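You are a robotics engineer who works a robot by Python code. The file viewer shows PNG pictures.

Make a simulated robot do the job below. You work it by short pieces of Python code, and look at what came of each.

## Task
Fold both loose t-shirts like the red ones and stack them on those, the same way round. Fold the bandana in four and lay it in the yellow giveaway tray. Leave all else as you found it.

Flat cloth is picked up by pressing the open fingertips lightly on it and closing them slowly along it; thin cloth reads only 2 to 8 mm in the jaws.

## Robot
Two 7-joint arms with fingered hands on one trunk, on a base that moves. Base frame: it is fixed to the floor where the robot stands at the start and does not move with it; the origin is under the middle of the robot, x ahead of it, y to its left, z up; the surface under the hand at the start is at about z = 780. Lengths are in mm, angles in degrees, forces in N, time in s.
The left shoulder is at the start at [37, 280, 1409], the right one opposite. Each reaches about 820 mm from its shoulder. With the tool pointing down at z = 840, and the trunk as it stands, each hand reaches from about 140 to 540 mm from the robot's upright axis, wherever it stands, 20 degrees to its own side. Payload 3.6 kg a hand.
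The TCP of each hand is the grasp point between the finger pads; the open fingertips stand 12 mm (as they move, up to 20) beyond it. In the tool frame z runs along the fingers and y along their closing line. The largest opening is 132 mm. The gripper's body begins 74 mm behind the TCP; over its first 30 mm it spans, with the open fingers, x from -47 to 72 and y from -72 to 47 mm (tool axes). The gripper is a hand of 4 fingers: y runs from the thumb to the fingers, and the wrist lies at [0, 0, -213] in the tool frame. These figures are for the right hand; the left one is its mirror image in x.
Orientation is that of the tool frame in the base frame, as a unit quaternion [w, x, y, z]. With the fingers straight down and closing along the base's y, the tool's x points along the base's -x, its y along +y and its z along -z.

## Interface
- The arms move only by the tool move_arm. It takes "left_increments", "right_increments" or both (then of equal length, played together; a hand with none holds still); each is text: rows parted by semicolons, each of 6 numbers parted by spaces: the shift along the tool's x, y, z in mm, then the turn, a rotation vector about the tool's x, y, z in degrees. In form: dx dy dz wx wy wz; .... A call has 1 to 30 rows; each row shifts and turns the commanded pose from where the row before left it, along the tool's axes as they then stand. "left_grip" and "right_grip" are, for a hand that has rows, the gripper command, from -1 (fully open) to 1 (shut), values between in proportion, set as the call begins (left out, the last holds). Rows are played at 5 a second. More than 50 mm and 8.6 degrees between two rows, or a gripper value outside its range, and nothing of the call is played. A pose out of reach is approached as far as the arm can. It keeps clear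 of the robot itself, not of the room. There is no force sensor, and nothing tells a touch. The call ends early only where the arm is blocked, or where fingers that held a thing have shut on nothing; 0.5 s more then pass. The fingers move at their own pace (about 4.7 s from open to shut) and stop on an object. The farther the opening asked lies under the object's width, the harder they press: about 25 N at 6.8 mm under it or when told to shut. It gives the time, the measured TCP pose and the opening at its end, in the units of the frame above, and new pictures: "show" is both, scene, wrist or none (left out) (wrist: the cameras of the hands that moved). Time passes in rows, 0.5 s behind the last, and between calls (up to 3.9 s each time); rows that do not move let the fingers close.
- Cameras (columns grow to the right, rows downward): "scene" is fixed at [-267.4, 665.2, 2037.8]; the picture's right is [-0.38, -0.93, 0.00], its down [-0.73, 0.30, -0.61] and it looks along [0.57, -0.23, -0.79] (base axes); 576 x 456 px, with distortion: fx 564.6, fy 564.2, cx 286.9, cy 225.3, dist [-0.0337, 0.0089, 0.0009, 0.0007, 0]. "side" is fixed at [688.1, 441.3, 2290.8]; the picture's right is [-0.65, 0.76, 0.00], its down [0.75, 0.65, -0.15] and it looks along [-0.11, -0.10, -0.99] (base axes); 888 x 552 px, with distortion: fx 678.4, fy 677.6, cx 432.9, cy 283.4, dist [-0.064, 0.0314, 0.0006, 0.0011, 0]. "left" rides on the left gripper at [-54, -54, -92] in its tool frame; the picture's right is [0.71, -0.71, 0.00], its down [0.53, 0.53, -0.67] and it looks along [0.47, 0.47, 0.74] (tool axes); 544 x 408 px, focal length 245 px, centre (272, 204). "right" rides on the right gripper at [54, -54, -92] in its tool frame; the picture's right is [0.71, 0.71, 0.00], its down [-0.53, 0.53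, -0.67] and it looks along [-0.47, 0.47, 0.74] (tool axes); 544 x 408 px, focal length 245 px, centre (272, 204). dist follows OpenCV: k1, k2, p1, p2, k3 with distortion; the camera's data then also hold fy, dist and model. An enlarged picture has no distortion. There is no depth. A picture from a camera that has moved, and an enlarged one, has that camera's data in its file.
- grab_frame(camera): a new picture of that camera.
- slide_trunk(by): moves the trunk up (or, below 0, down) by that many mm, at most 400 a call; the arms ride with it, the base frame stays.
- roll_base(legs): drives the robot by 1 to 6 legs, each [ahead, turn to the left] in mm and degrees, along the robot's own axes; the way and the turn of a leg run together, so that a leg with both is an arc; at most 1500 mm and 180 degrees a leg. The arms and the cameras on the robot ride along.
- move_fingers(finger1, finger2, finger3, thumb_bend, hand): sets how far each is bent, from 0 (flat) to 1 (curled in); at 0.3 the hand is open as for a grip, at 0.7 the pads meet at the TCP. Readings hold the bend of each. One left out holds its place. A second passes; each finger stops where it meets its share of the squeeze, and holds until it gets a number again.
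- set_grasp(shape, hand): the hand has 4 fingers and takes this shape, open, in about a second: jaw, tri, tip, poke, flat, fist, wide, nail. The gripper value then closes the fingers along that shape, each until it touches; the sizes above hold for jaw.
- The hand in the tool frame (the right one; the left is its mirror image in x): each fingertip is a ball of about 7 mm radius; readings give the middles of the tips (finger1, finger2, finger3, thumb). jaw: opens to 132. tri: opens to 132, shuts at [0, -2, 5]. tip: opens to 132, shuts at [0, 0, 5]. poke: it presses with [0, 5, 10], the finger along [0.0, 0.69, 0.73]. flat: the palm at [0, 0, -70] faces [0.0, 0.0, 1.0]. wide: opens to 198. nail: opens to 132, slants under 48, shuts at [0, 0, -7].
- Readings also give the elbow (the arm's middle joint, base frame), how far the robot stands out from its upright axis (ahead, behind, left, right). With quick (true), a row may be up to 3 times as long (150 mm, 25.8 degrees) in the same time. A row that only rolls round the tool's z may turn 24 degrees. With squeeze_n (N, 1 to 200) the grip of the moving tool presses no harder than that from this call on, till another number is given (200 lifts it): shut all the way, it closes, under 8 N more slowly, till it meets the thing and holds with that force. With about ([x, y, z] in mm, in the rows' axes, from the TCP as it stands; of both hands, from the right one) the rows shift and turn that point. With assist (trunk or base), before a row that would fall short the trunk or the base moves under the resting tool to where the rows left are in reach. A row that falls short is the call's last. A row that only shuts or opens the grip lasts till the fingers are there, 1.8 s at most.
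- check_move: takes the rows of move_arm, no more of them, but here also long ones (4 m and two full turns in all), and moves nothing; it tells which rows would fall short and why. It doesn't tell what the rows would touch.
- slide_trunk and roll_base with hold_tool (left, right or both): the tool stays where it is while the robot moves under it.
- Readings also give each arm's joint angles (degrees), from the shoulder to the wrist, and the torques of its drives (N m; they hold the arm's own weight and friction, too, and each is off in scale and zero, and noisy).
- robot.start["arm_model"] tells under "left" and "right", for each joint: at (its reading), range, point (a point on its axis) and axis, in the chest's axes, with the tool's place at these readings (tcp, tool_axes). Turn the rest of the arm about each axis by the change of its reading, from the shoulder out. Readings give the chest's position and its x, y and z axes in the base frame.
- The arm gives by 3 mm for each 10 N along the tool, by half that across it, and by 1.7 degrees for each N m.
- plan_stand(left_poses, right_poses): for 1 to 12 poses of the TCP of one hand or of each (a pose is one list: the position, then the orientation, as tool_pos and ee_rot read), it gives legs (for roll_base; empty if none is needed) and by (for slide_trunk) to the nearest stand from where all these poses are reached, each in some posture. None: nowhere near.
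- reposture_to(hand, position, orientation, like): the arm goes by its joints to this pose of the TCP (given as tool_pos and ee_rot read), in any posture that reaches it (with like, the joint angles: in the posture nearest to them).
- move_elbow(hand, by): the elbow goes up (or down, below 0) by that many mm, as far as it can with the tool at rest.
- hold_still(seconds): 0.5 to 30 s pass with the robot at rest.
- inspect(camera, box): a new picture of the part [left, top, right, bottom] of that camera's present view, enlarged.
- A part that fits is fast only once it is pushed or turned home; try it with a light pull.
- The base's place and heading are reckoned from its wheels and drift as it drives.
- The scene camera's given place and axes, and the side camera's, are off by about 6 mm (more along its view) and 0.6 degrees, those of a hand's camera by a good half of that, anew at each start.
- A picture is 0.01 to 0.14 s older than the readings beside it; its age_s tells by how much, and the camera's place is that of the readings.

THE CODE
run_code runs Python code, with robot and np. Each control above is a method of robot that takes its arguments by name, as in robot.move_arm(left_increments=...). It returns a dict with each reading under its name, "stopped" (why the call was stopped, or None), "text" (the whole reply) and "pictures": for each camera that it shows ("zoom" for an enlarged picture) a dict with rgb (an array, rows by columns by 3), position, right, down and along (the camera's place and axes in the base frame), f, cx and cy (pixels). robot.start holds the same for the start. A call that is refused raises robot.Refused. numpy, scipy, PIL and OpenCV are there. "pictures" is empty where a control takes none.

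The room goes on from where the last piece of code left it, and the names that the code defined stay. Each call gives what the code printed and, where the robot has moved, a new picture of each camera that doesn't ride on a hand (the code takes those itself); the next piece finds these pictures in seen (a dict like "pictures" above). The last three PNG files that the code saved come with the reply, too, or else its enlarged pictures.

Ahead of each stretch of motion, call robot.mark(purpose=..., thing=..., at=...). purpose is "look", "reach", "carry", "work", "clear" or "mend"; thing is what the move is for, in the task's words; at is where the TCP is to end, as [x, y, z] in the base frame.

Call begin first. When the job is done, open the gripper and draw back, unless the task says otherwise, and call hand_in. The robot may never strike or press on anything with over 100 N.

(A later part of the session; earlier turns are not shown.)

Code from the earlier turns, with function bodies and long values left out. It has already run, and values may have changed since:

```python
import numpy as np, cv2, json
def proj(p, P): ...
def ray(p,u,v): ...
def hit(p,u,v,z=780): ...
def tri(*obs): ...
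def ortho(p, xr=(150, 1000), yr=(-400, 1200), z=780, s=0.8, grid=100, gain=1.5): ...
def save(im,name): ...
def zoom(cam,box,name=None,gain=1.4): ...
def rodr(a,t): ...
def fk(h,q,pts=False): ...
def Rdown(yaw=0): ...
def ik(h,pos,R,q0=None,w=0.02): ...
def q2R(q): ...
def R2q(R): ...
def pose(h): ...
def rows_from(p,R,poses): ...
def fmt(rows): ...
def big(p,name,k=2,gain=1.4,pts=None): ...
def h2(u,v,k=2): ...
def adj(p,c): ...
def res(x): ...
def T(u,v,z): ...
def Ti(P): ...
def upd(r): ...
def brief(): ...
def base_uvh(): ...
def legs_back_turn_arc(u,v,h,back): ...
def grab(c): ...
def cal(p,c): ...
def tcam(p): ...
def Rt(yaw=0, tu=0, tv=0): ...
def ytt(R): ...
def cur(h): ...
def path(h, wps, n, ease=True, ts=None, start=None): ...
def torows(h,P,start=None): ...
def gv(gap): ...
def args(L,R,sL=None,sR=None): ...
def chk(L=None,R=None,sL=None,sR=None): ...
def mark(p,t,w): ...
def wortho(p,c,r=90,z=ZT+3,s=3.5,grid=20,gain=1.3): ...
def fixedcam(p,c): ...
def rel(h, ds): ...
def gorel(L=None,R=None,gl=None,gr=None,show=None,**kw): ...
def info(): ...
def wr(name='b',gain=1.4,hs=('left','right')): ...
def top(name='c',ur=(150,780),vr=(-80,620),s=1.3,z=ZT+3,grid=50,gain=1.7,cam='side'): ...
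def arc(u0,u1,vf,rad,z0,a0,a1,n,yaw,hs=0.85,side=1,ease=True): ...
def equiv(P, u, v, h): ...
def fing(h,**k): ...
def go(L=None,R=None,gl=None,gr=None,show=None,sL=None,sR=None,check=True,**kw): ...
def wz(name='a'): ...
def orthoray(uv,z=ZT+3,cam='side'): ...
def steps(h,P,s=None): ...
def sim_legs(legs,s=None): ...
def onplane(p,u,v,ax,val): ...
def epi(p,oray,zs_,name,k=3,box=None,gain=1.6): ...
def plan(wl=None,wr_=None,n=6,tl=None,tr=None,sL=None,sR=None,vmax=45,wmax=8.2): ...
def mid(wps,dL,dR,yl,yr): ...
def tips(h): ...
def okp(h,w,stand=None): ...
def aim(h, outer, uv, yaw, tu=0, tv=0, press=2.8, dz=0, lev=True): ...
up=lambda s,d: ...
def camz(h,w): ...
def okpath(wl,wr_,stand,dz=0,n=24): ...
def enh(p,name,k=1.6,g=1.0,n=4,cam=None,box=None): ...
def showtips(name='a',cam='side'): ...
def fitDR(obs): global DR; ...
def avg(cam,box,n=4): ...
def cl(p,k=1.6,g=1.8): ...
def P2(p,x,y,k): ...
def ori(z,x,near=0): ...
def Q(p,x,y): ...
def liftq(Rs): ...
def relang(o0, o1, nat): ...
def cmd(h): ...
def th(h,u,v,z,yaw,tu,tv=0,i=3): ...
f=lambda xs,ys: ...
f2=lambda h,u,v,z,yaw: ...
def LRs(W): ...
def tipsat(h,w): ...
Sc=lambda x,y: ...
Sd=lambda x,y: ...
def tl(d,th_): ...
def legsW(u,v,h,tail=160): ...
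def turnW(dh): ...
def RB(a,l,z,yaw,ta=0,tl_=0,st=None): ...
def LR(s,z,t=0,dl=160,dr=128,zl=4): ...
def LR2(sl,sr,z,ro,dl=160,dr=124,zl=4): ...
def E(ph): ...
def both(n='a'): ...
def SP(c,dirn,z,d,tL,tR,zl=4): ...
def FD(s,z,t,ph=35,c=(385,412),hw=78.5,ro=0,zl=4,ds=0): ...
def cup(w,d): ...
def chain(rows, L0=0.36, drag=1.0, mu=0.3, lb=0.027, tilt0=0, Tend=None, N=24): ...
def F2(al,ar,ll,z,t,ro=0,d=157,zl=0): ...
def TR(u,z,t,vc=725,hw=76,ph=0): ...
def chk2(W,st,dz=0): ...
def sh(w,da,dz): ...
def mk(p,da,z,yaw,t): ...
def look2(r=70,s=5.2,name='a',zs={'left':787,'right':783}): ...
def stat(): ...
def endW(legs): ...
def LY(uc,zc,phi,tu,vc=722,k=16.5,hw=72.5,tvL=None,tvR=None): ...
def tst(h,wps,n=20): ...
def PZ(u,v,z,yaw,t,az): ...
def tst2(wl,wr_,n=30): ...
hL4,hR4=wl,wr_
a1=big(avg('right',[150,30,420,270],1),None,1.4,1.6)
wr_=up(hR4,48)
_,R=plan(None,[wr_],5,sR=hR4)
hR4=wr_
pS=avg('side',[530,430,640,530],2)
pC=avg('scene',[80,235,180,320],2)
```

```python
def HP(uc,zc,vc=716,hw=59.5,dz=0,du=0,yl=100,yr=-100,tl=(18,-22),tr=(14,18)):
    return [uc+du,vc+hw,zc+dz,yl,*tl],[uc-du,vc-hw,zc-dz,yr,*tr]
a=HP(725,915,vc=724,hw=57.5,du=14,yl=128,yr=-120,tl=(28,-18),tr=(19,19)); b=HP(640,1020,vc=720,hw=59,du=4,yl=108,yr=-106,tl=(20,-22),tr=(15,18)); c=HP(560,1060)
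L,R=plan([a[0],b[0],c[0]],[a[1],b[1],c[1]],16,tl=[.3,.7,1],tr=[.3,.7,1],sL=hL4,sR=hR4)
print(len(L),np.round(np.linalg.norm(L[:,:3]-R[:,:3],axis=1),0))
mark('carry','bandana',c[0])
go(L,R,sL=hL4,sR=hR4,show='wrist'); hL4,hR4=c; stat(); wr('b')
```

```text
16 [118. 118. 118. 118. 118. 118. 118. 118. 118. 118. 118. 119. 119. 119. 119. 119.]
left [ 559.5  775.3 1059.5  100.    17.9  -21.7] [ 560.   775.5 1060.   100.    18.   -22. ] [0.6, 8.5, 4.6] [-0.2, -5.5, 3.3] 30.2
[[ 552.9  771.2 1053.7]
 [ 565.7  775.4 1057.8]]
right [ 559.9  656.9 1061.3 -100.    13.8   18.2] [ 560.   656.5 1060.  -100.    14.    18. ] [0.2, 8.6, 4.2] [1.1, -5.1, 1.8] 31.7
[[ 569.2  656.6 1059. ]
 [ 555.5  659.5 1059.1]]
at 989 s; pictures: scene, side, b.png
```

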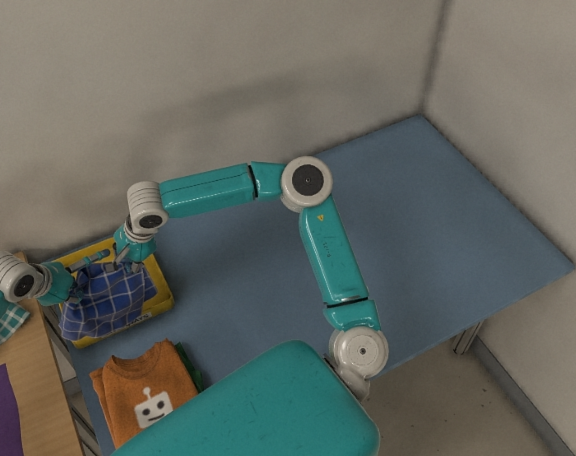

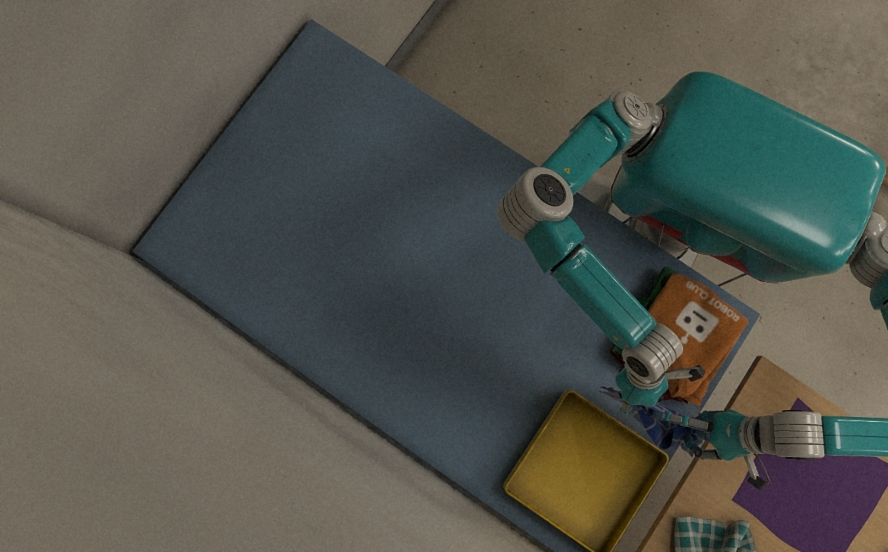

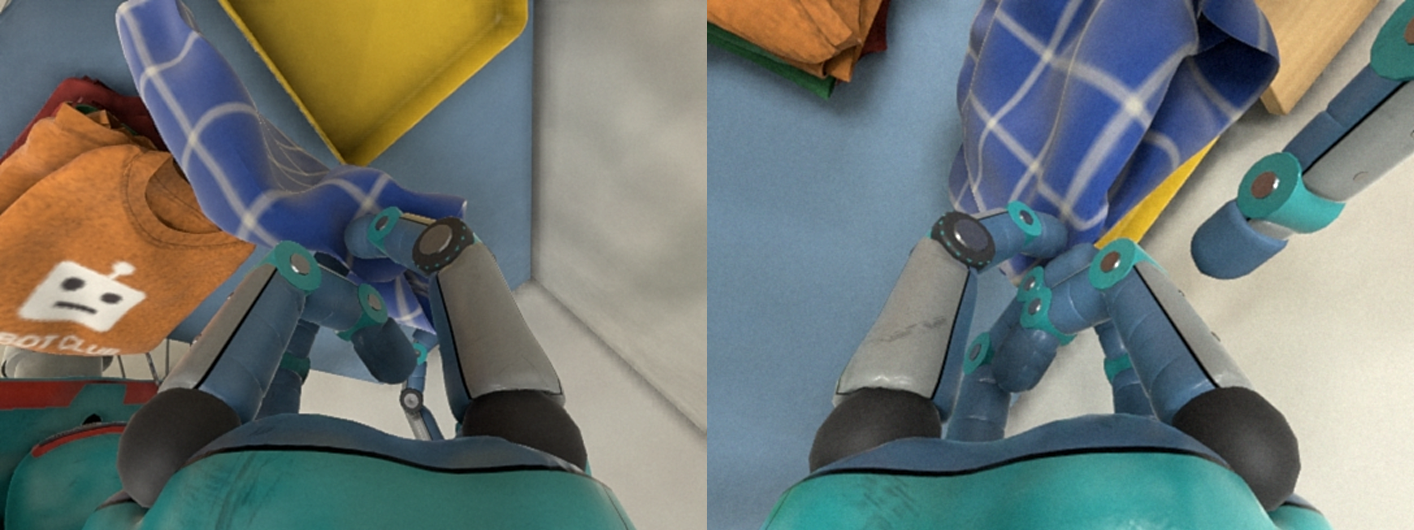

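```python
pC=avg('scene',[50,215,200,345],2); big(pC,'a',1.9,1.7)
pS=avg('side',[570,340,720,460],2); big(pS,'b',1.5,1.9)
pL=avg('left',[170,0,450,270],2); pR=avg('right',[60,0,420,270],2); save(np.hstack([big(pL,None,1.4,1.5),big(pR,None,1.4,1.6)]),'c')
```

```text
at 990 s; pictures: a.png, b.png, c.png
```

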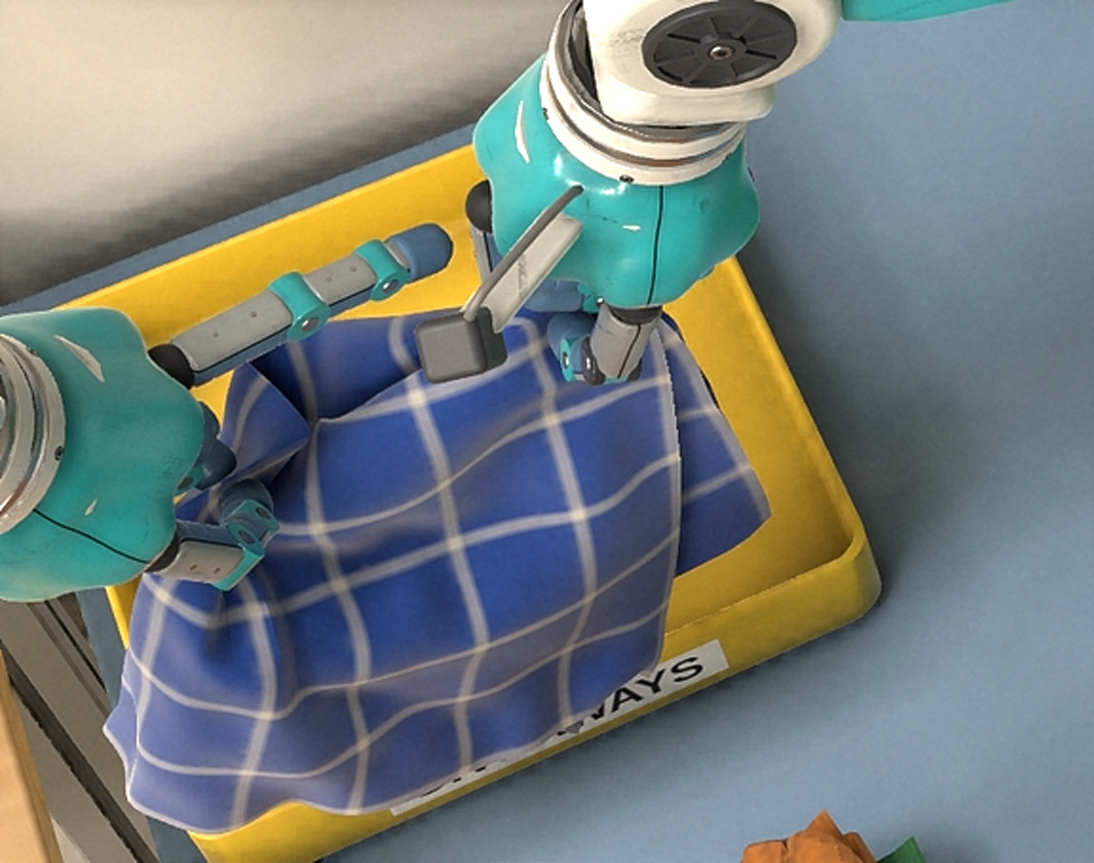

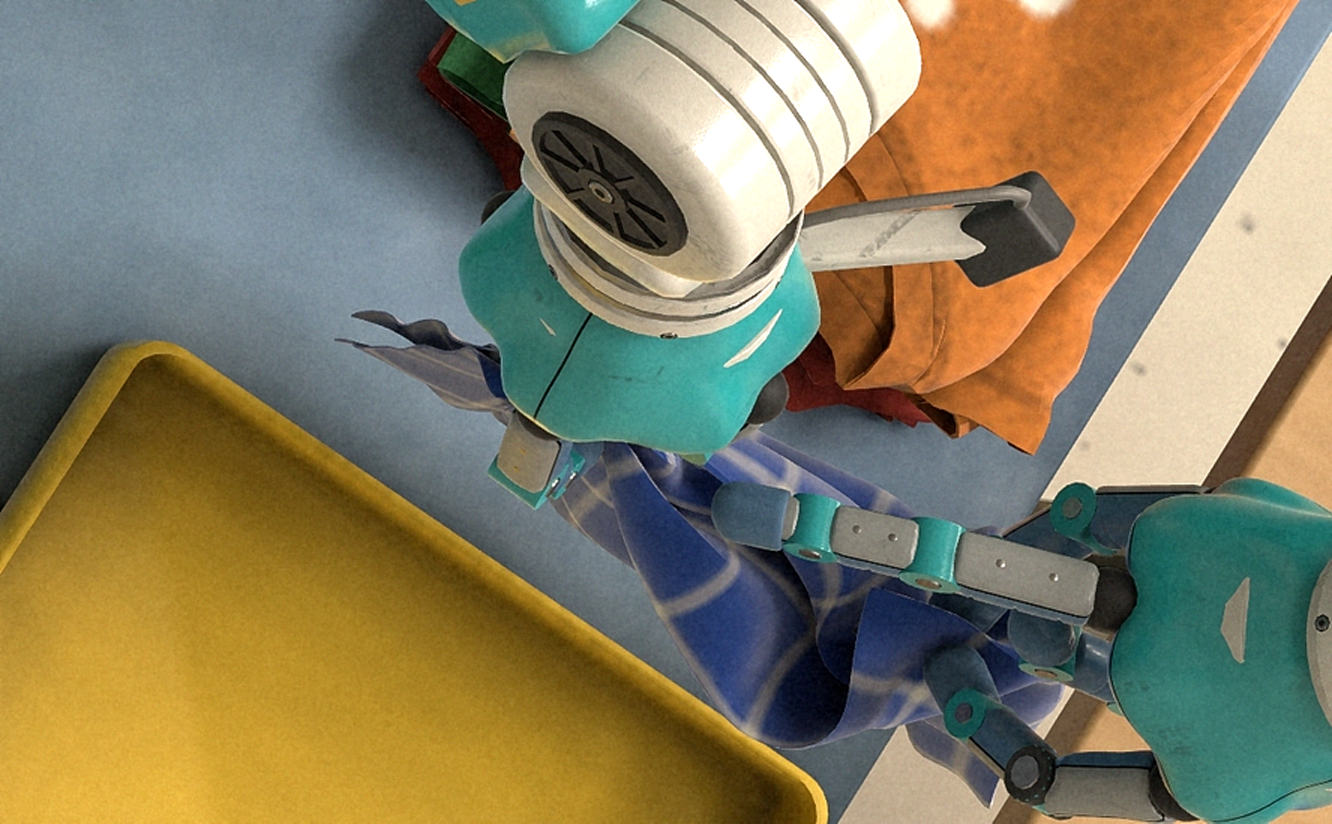

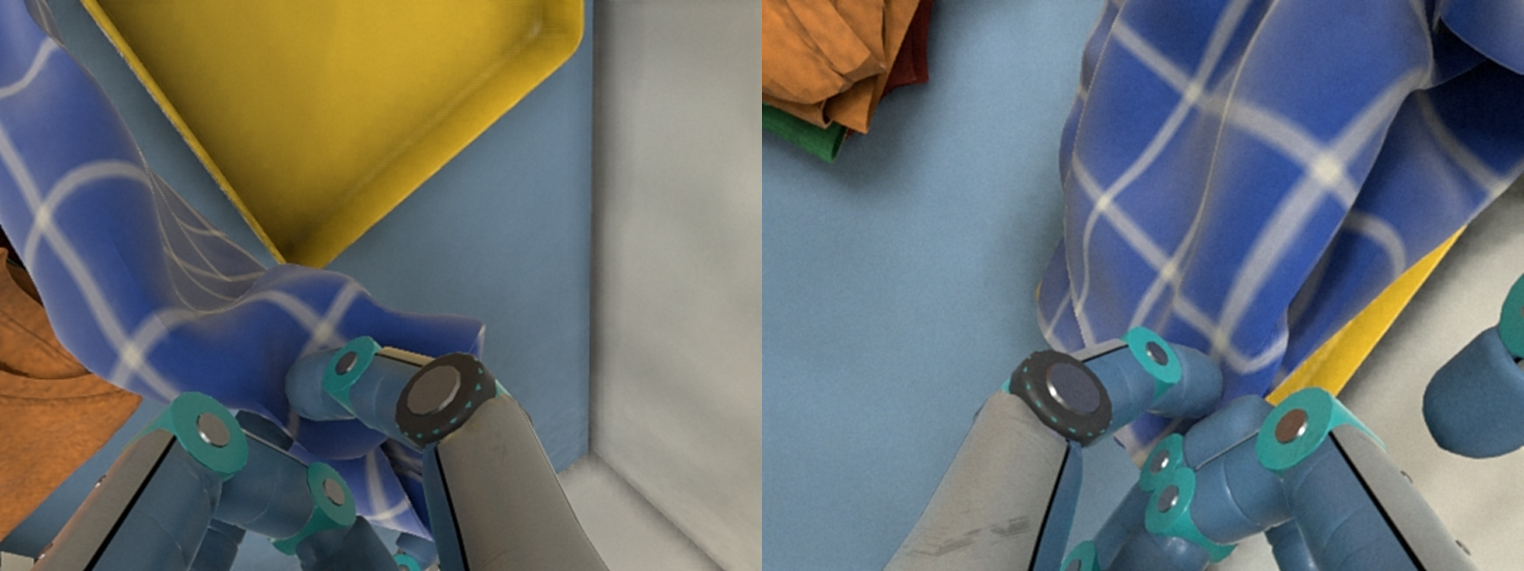

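```python
wl=PZ(548,779,1040,152,58,-28); wr_=PZ(545,654,1052,-104,24,50)
print(tst2([wl],[wr_]))
mark('carry','bandana',wl)
L,R=plan([wl],[wr_],9,sL=hL4,sR=hR4); go(L,R,sL=hL4,sR=hR4); hL4,hR4=wl,wr_; stat()
```

```text
ok
left [ 547.2  778.6 1040.3  151.7   51.2  -27.5] [ 548.   779.  1040.   152.    51.2  -27.2] [0.6, 8.5, 4.6] [-0.2, -5.5, 3.3] 30.2
[[ 546.9  769.2 1038.4]
 [ 552.2  782.2 1038.4]]
right [ 544.6  654.4 1053.3 -103.9   15.4   18.2] [ 545.   654.  1052.  -104.    15.4   18.4] [0.2, 9.0, 5.6] [-0.7, -3.9, 2.9] 32.3
[[ 554.6  653.9 1049.9]
 [ 541.5  655.7 1049.7]]
at 993 s; pictures: scene, side
```

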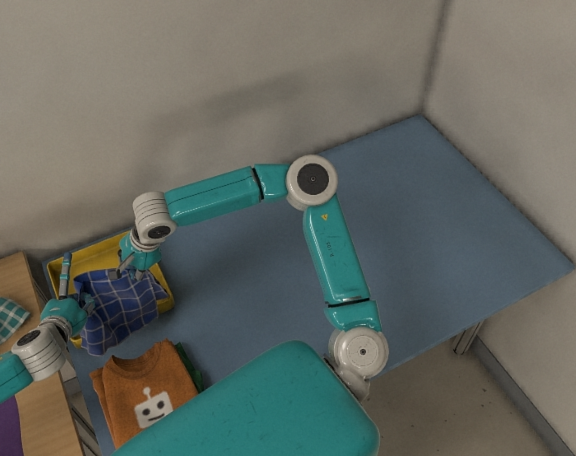

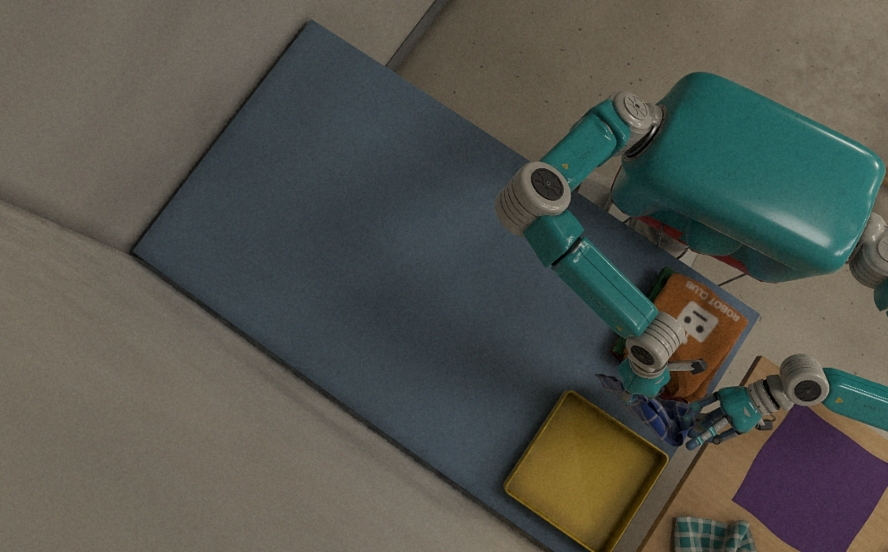

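```python
pC=avg('scene',[50,225,200,355],2); big(pC,'a',1.9,1.7)
pS=avg('side',[570,340,720,460],2); big(pS,'b',1.5,1.9)
pL=tcam(grab('left')); pR=tcam(grab('right')); save(np.hstack([big(pL,None,1.4,1.4),big(pR,None,1.4,1.5)]),'c')
```

```text
at 994 s; pictures: a.png, b.png, c.png
```

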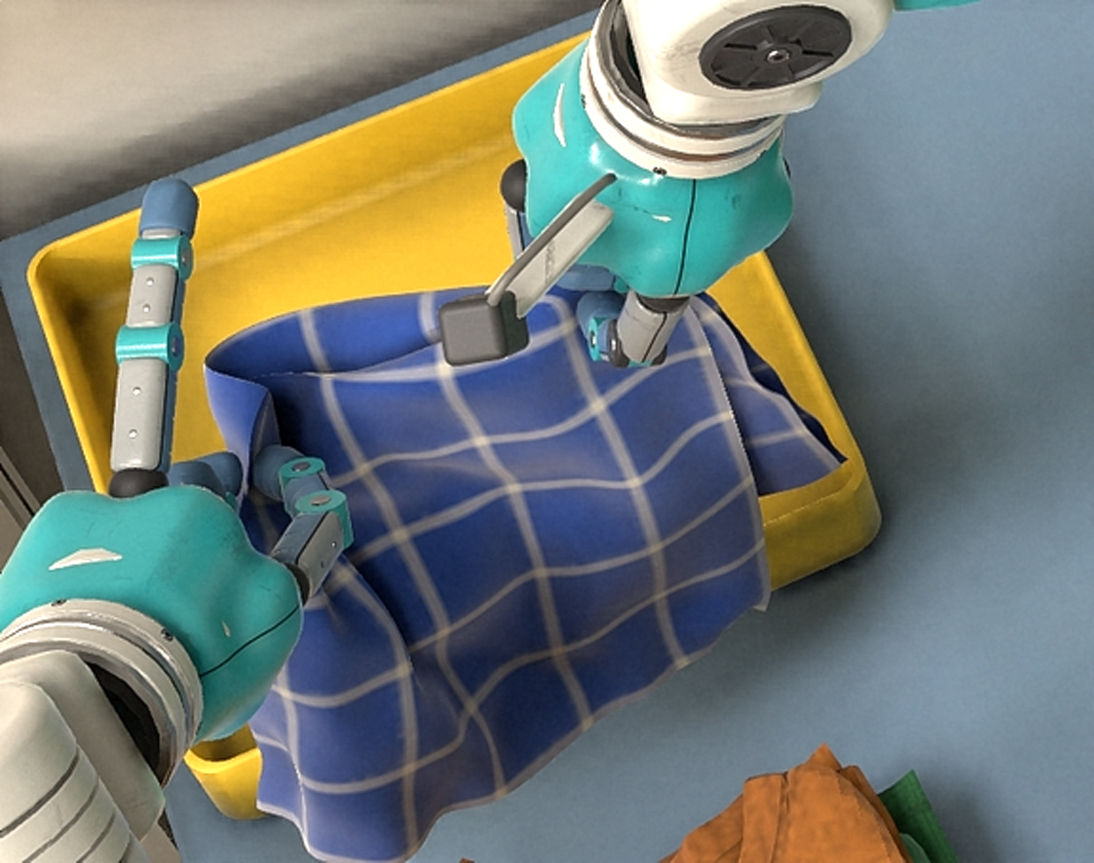

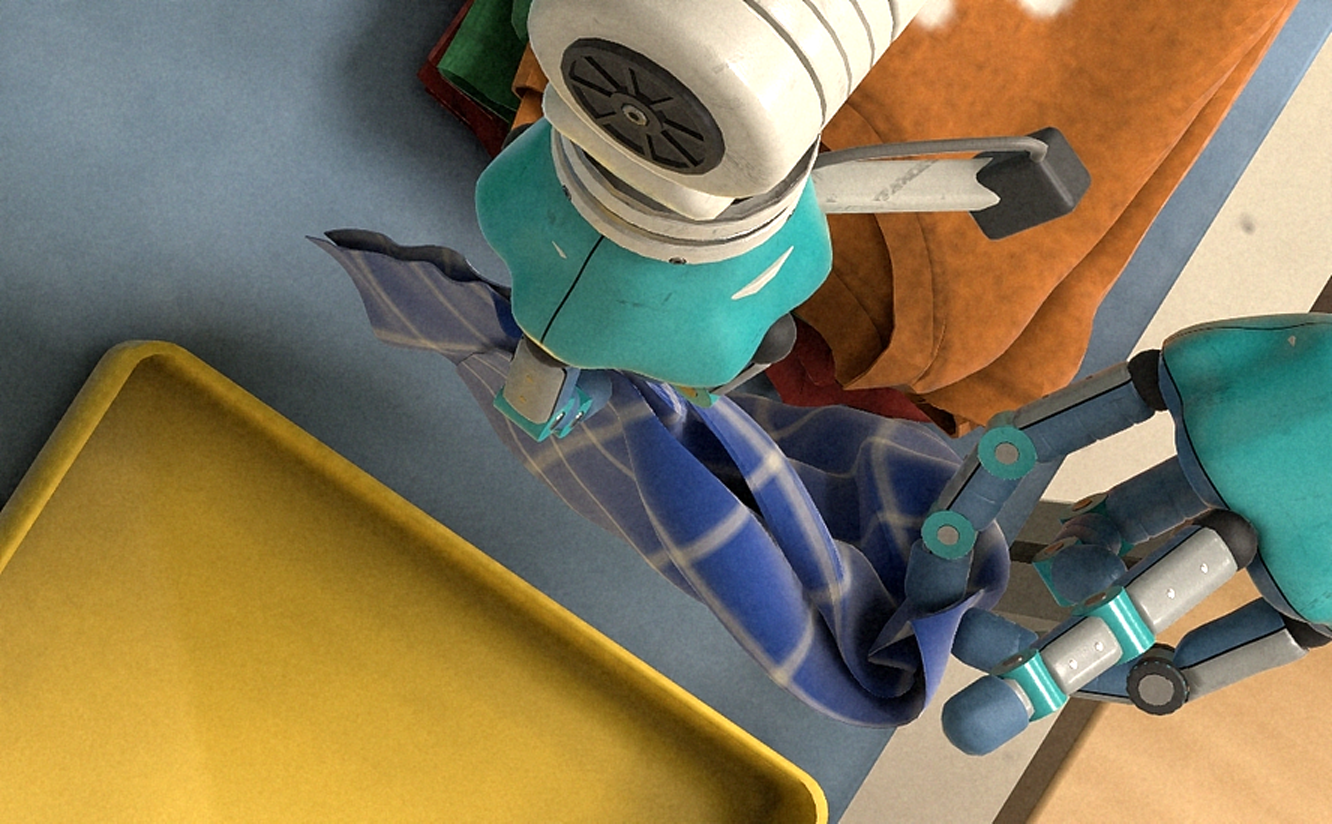

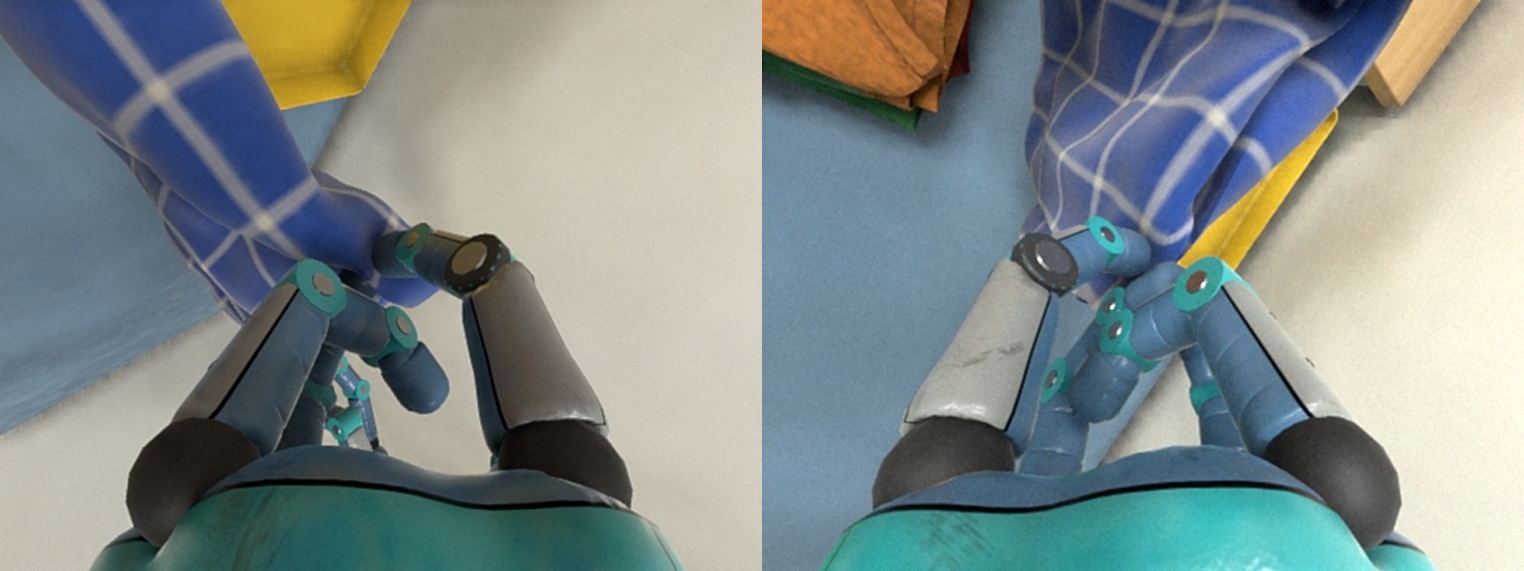

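```python
print('L2',tri((pC,838/1.9,465/1.9),(pS,326/1.5,233/1.5)))
print('L3',tri((pC,848/1.9,460/1.9),(pS,306/1.5,237/1.5)))
print(tips('right')[[1,3]].mean(0),tips('left')[[1,3]].mean(0))
def onu(p,x,y,u):
    d=ray(p,x,y); return p['position']+d*(u-p['position'][0])/d[0]
for n,(x,y) in {'L1 corner':(768,595),'L1 hem top':(693,303),'hem2':(710,348),'hem3':(732,412),'hem4':(750,490),'hem5':(762,545),'botA':(683,662),'botD':(410,855),'bot edge':(260,805),'L2':(838,465)}.items():
    print(n,[onu(pC,x/1.9,y/1.9,u).round(0) for u in(520,540)])
pC2=avg('scene',[140,262,185,320],4); big(pC2,'a',1.9,1.9)
pS2=avg('side',[590,365,640,415],4); big(pS2,'b',1.3,2.2)
```

```text
L2 (array([534.22, 608.44, 908.68]), [1.7307366863295326, 1.7307366863292648])
L3 (array([537.78, 604.66, 903.76]), [1.3528960578623945, 1.3528960578623404])
[ 548.03  654.84 1049.78] [ 549.58  775.69 1038.38]
L1 corner [array([520., 649., 872.]), array([540., 648., 840.])]
L1 hem top [array([ 520.,  638., 1052.]), array([ 540.,  637., 1025.])]
hem2 [array([ 520.,  638., 1026.]), array([540., 637., 998.])]
hem3 [array([520., 638., 987.]), array([540., 637., 958.])]
hem4 [array([520., 642., 940.]), array([540., 641., 909.])]
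hem5 [array([520., 645., 904.]), array([540., 644., 873.])]
botA [array([520., 684., 854.]), array([540., 685., 821.])]
botD [array([520., 796., 810.]), array([540., 800., 775.])]
bot edge [array([520., 828., 882.]), array([540., 833., 850.])]
L2 [array([520., 611., 932.]), array([540., 610., 901.])]
at 994 s; pictures: a.png, b.png
```

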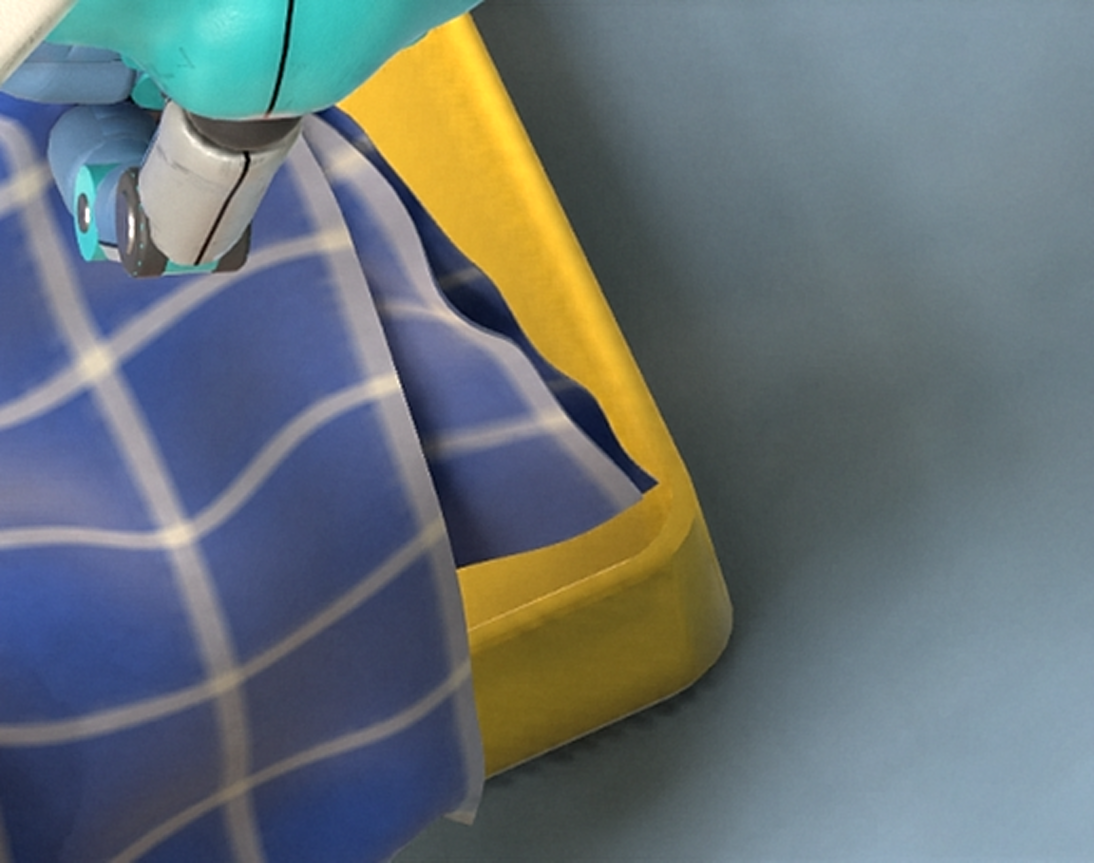

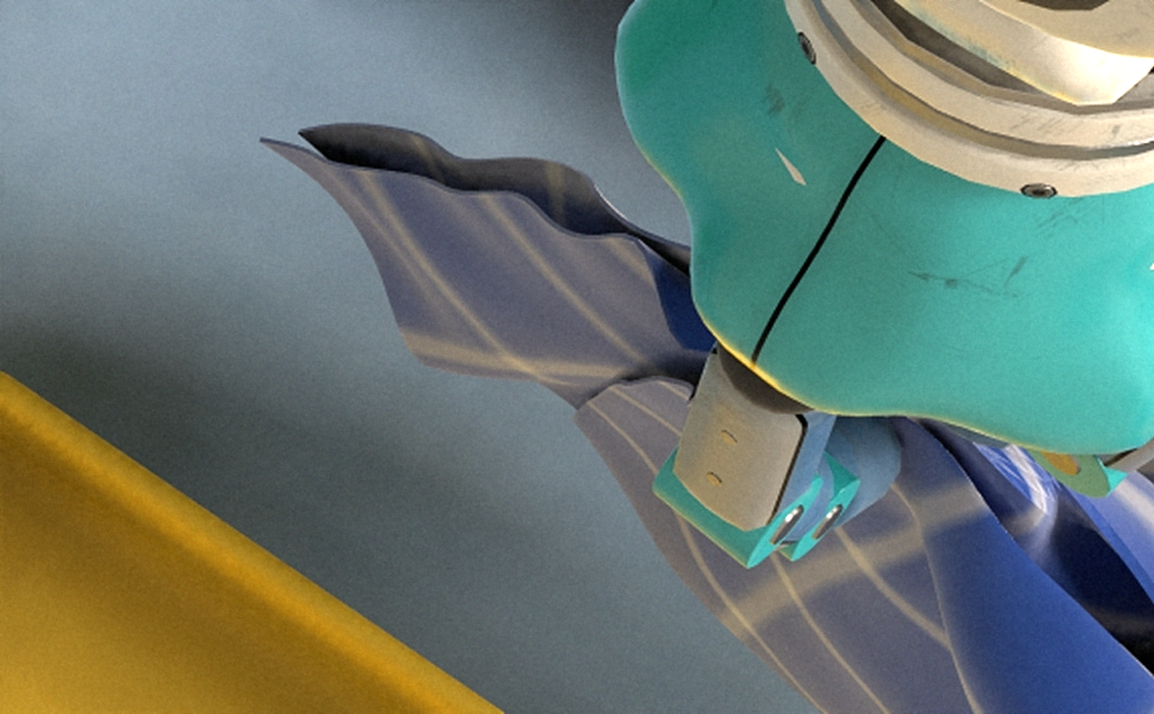

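```python
for n,(x,y) in {'L4 corner':(460,365),'L4 a':(530,470),'L4 b':(620,545),'L4 c':(690,600),'near1':(740,395),'near2':(850,408),'near3':(950,440),'left':(1008,570),'top far':(860,725)}.items():
    print(n,[hit(pS,x/1.5,y/1.5,z).round(0) for z in(880,950,1040)])
print(tri((pC,410/1.9,855/1.9),(pS,870/1.5,410/1.5)),tri((pC,412/1.9,760/1.9),(pS,880/1.5,450/1.5)))
top('a',ur=(400,660),vr=(570,880),s=3,z=870,grid=20,gain=1.8)
```

```text
L4 corner [array([540., 667., 880.]), array([550., 651., 950.]), array([ 562.,  631., 1040.])]
L4 a [array([555., 701., 880.]), array([564., 683., 950.]), array([ 576.,  661., 1040.])]
L4 b [array([559., 735., 880.]), array([568., 716., 950.]), array([ 579.,  691., 1040.])]
L4 c [array([561., 761., 880.]), array([570., 741., 950.]), array([ 581.,  714., 1040.])]
near1 [array([500., 742., 880.]), array([512., 722., 950.]), array([ 527.,  697., 1040.])]
near2 [array([485., 772., 880.]), array([497., 751., 950.]), array([ 513.,  723., 1040.])]
near3 [array([476., 802., 880.]), array([489., 779., 950.]), array([ 505.,  750., 1040.])]
left [array([500., 836., 880.]), array([511., 812., 950.]), array([ 526.,  781., 1040.])]
top far [array([564., 823., 880.]), array([572., 799., 950.]), array([ 583.,  769., 1040.])]
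(array([481.79, 784.86, 871.91]), [5.358631535186822, 5.358631535186982]) (array([495.54, 776.19, 908.9 ]), [0.4664847264164001, 0.46648472641628314])
at 994 s; pictures: a.png
```

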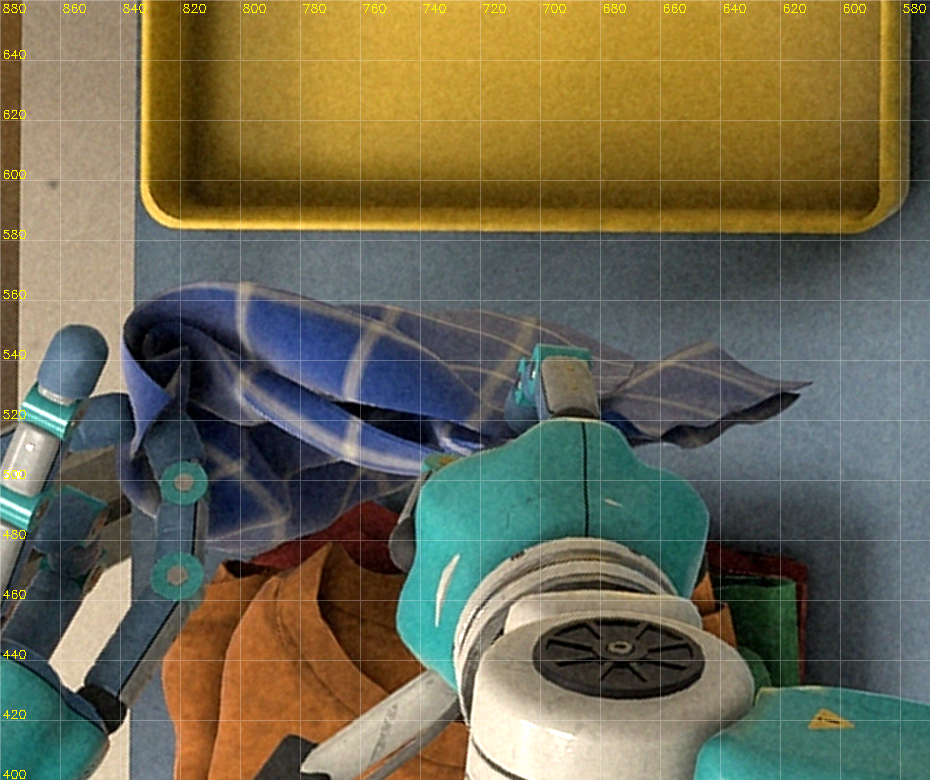

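```python
def LP(uc,zc,phi,tl,tr,yl=135,yr=-102,vl=788,k=11,hw=66.5):
    d=np.array([np.sin(np.radians(phi)),0,np.cos(np.radians(phi))]); m=np.array([uc,vl-hw,zc],float)
    return [*(m-k*d+[0,hw,0]),yl,*tl],[*(m+k*d-[0,hw,0]),yr,*tr]
W=[LP(555,1015,0,(42,-24),(14,18),yl=140,vl=785,hw=65),LP(565,982,0,(38,-22),(14,18),yl=136,vl=786),LP(630,970,15,(36,-18),(17,18),yl=138),LP(685,930,42,(36,-14),(23,16),yl=142)]
W2=[LP(725,885,62,(36,-10),(30,14),yl=146),LP(765,835,82,(36,-5),(35,12),yl=150),LP(778,822,88,(36,-3),(38,10),yl=152)]
print(tst2([w[0] for w in W+W2],[w[1] for w in W+W2]))
L,R=plan([w[0] for w in W],[w[1] for w in W],16,tl=[.17,.34,.66,1],tr=[.17,.34,.66,1],sL=hL4,sR=hR4)
print(np.round(np.linalg.norm(L[:,:3]-R[:,:3],axis=1),0))
mark('carry','bandana',W2[-1][0])
go(L,R,sL=hL4,sR=hR4,show='wrist'); hL4,hR4=W[-1]; stat(); wr('b')
top('a',ur=(480,880),vr=(520,900),s=2.0,z=820,gain=1.6)
pC=avg('scene',[40,225,200,360],2); big(pC,'c',1.9,1.6)
```

```text
ok
[127. 129. 131. 132. 134. 135. 135. 135. 135. 135. 135. 135. 135. 135. 135. 135.]
left [676.8 787.5 921.6 141.9  36.  -14. ] [677.6 788.  921.8 142.   36.  -14. ] [0.6, 8.5, 4.6] [-0.2, -5.5, 3.3] 30.2
[[675.1 779.3 916.8]
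 [681.7 791.3 919.9]]
right [ 692.7  655.5  938.9 -102.3   23.2   16.2] [ 692.4  655.   938.2 -102.    23.    16. ] [0.2, 9.0, 5.6] [0.7, -3.6, 1.4] 32.2
[[703.1 654.9 936.9]
 [690.1 657.4 936.8]]
at 998 s; pictures: scene, side, b.png, a.png, c.png
```

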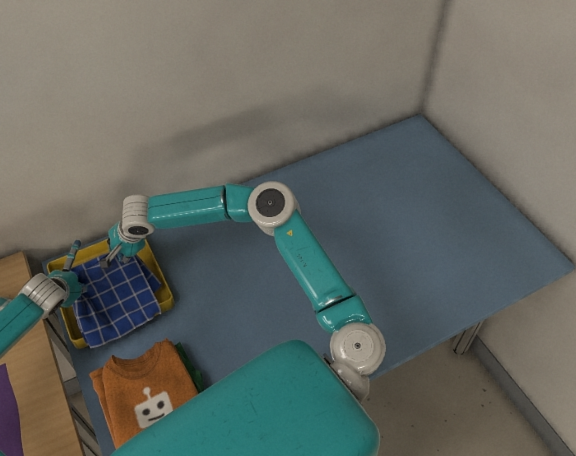

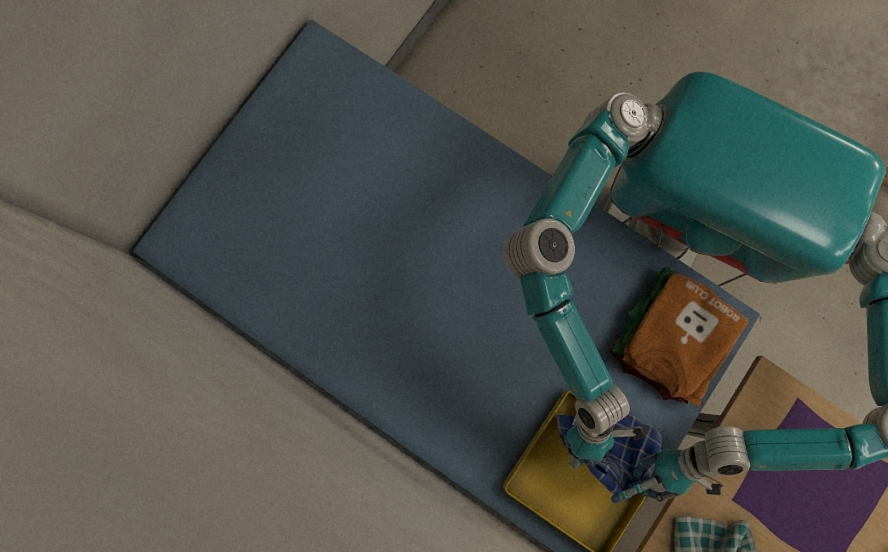

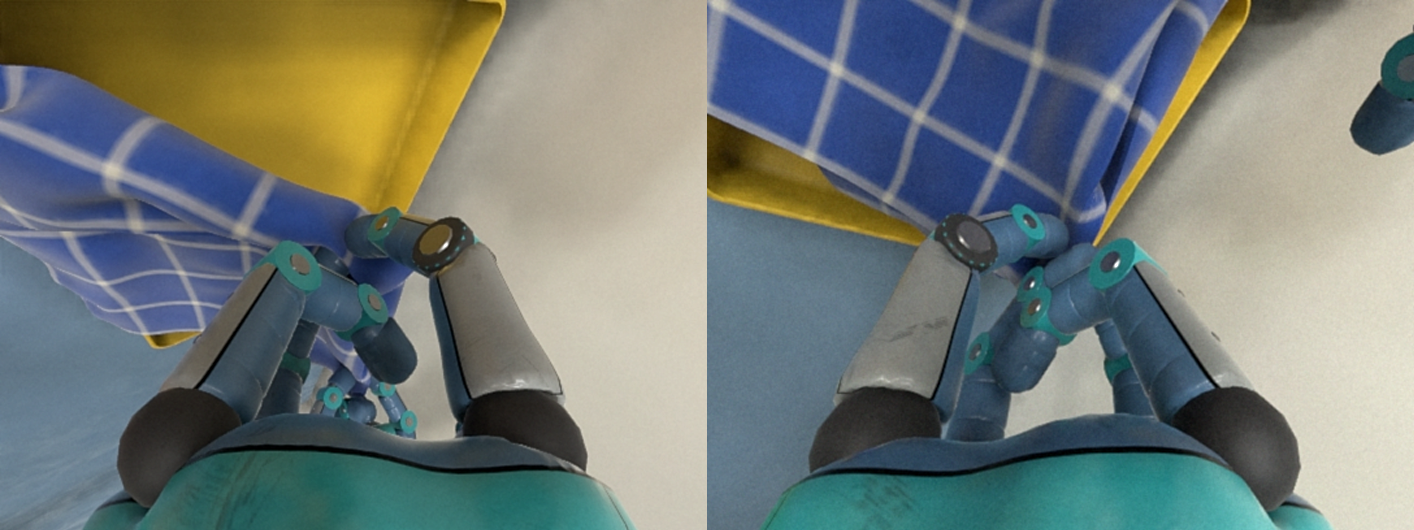

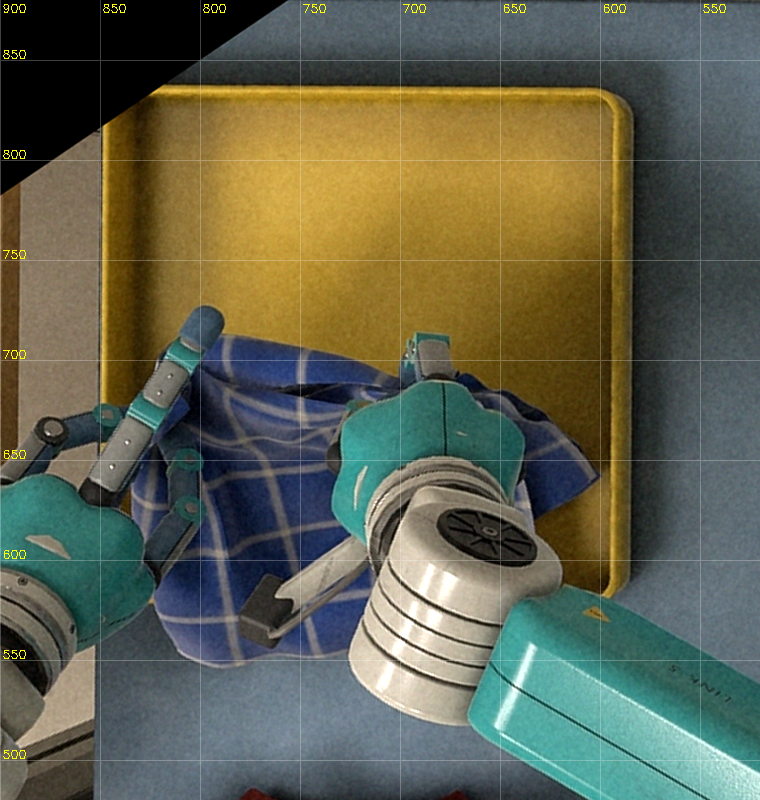

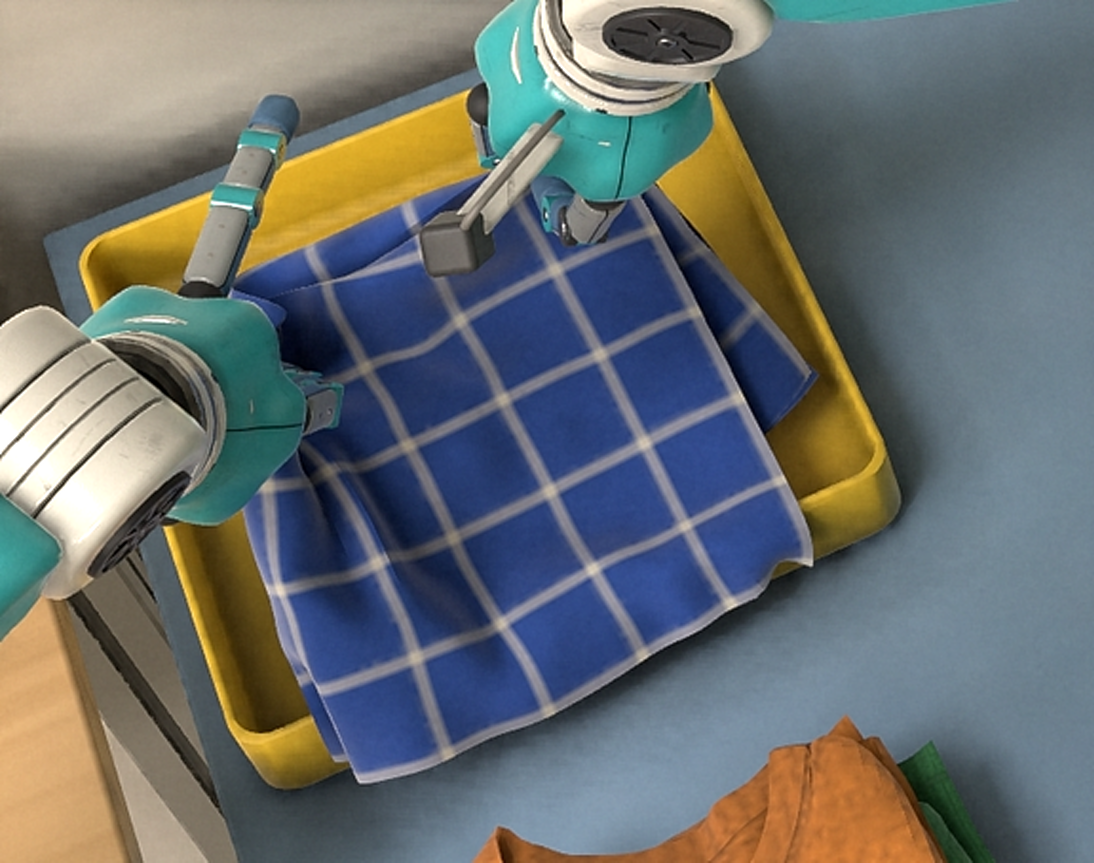

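```python
W2=[LP(728,885,62,(36,-10),(30,14),yl=146,vl=792),LP(762,848,80,(36,-5),(35,12),yl=150,vl=794),LP(777,832,88,(36,-3),(39,10),yl=152,vl=794)]
W2[-1][1][2]=822
L,R=plan([w[0] for w in W2],[w[1] for w in W2],11,sL=hL4,sR=hR4)
mark('carry','bandana',W2[-1][0])
go(L,R,sL=hL4,sR=hR4,show='wrist'); hL4,hR4=W2[-1]; stat(); wr('b')
top('a',ur=(540,880),vr=(550,890),s=2.4,z=795,gain=1.7)
pC=avg('scene',[40,220,190,355],2); big(pC,'c',1.9,1.6)
```

```text
left [766.1 794.1 832.1 152.2  36.1  -2.9] [766.  794.  831.6 152.   36.   -3. ] [-0.2, 9.3, 5.5] [-0.2, -5.5, 3.3] 30.2
[[765.6 785.6 825.4]
 [770.1 798.9 830.6]]
right [ 787.9  662.   823.  -102.1   38.8    9.8] [ 788.  661.  822. -102.   39.   10.] [-0.7, 9.5, 5.4] [0.7, -3.6, 1.4] 31.8
[[798.5 659.7 824.1]
 [786.1 663.8 820.1]]
at 1002 s; pictures: scene, side, b.png, a.png, c.png
```

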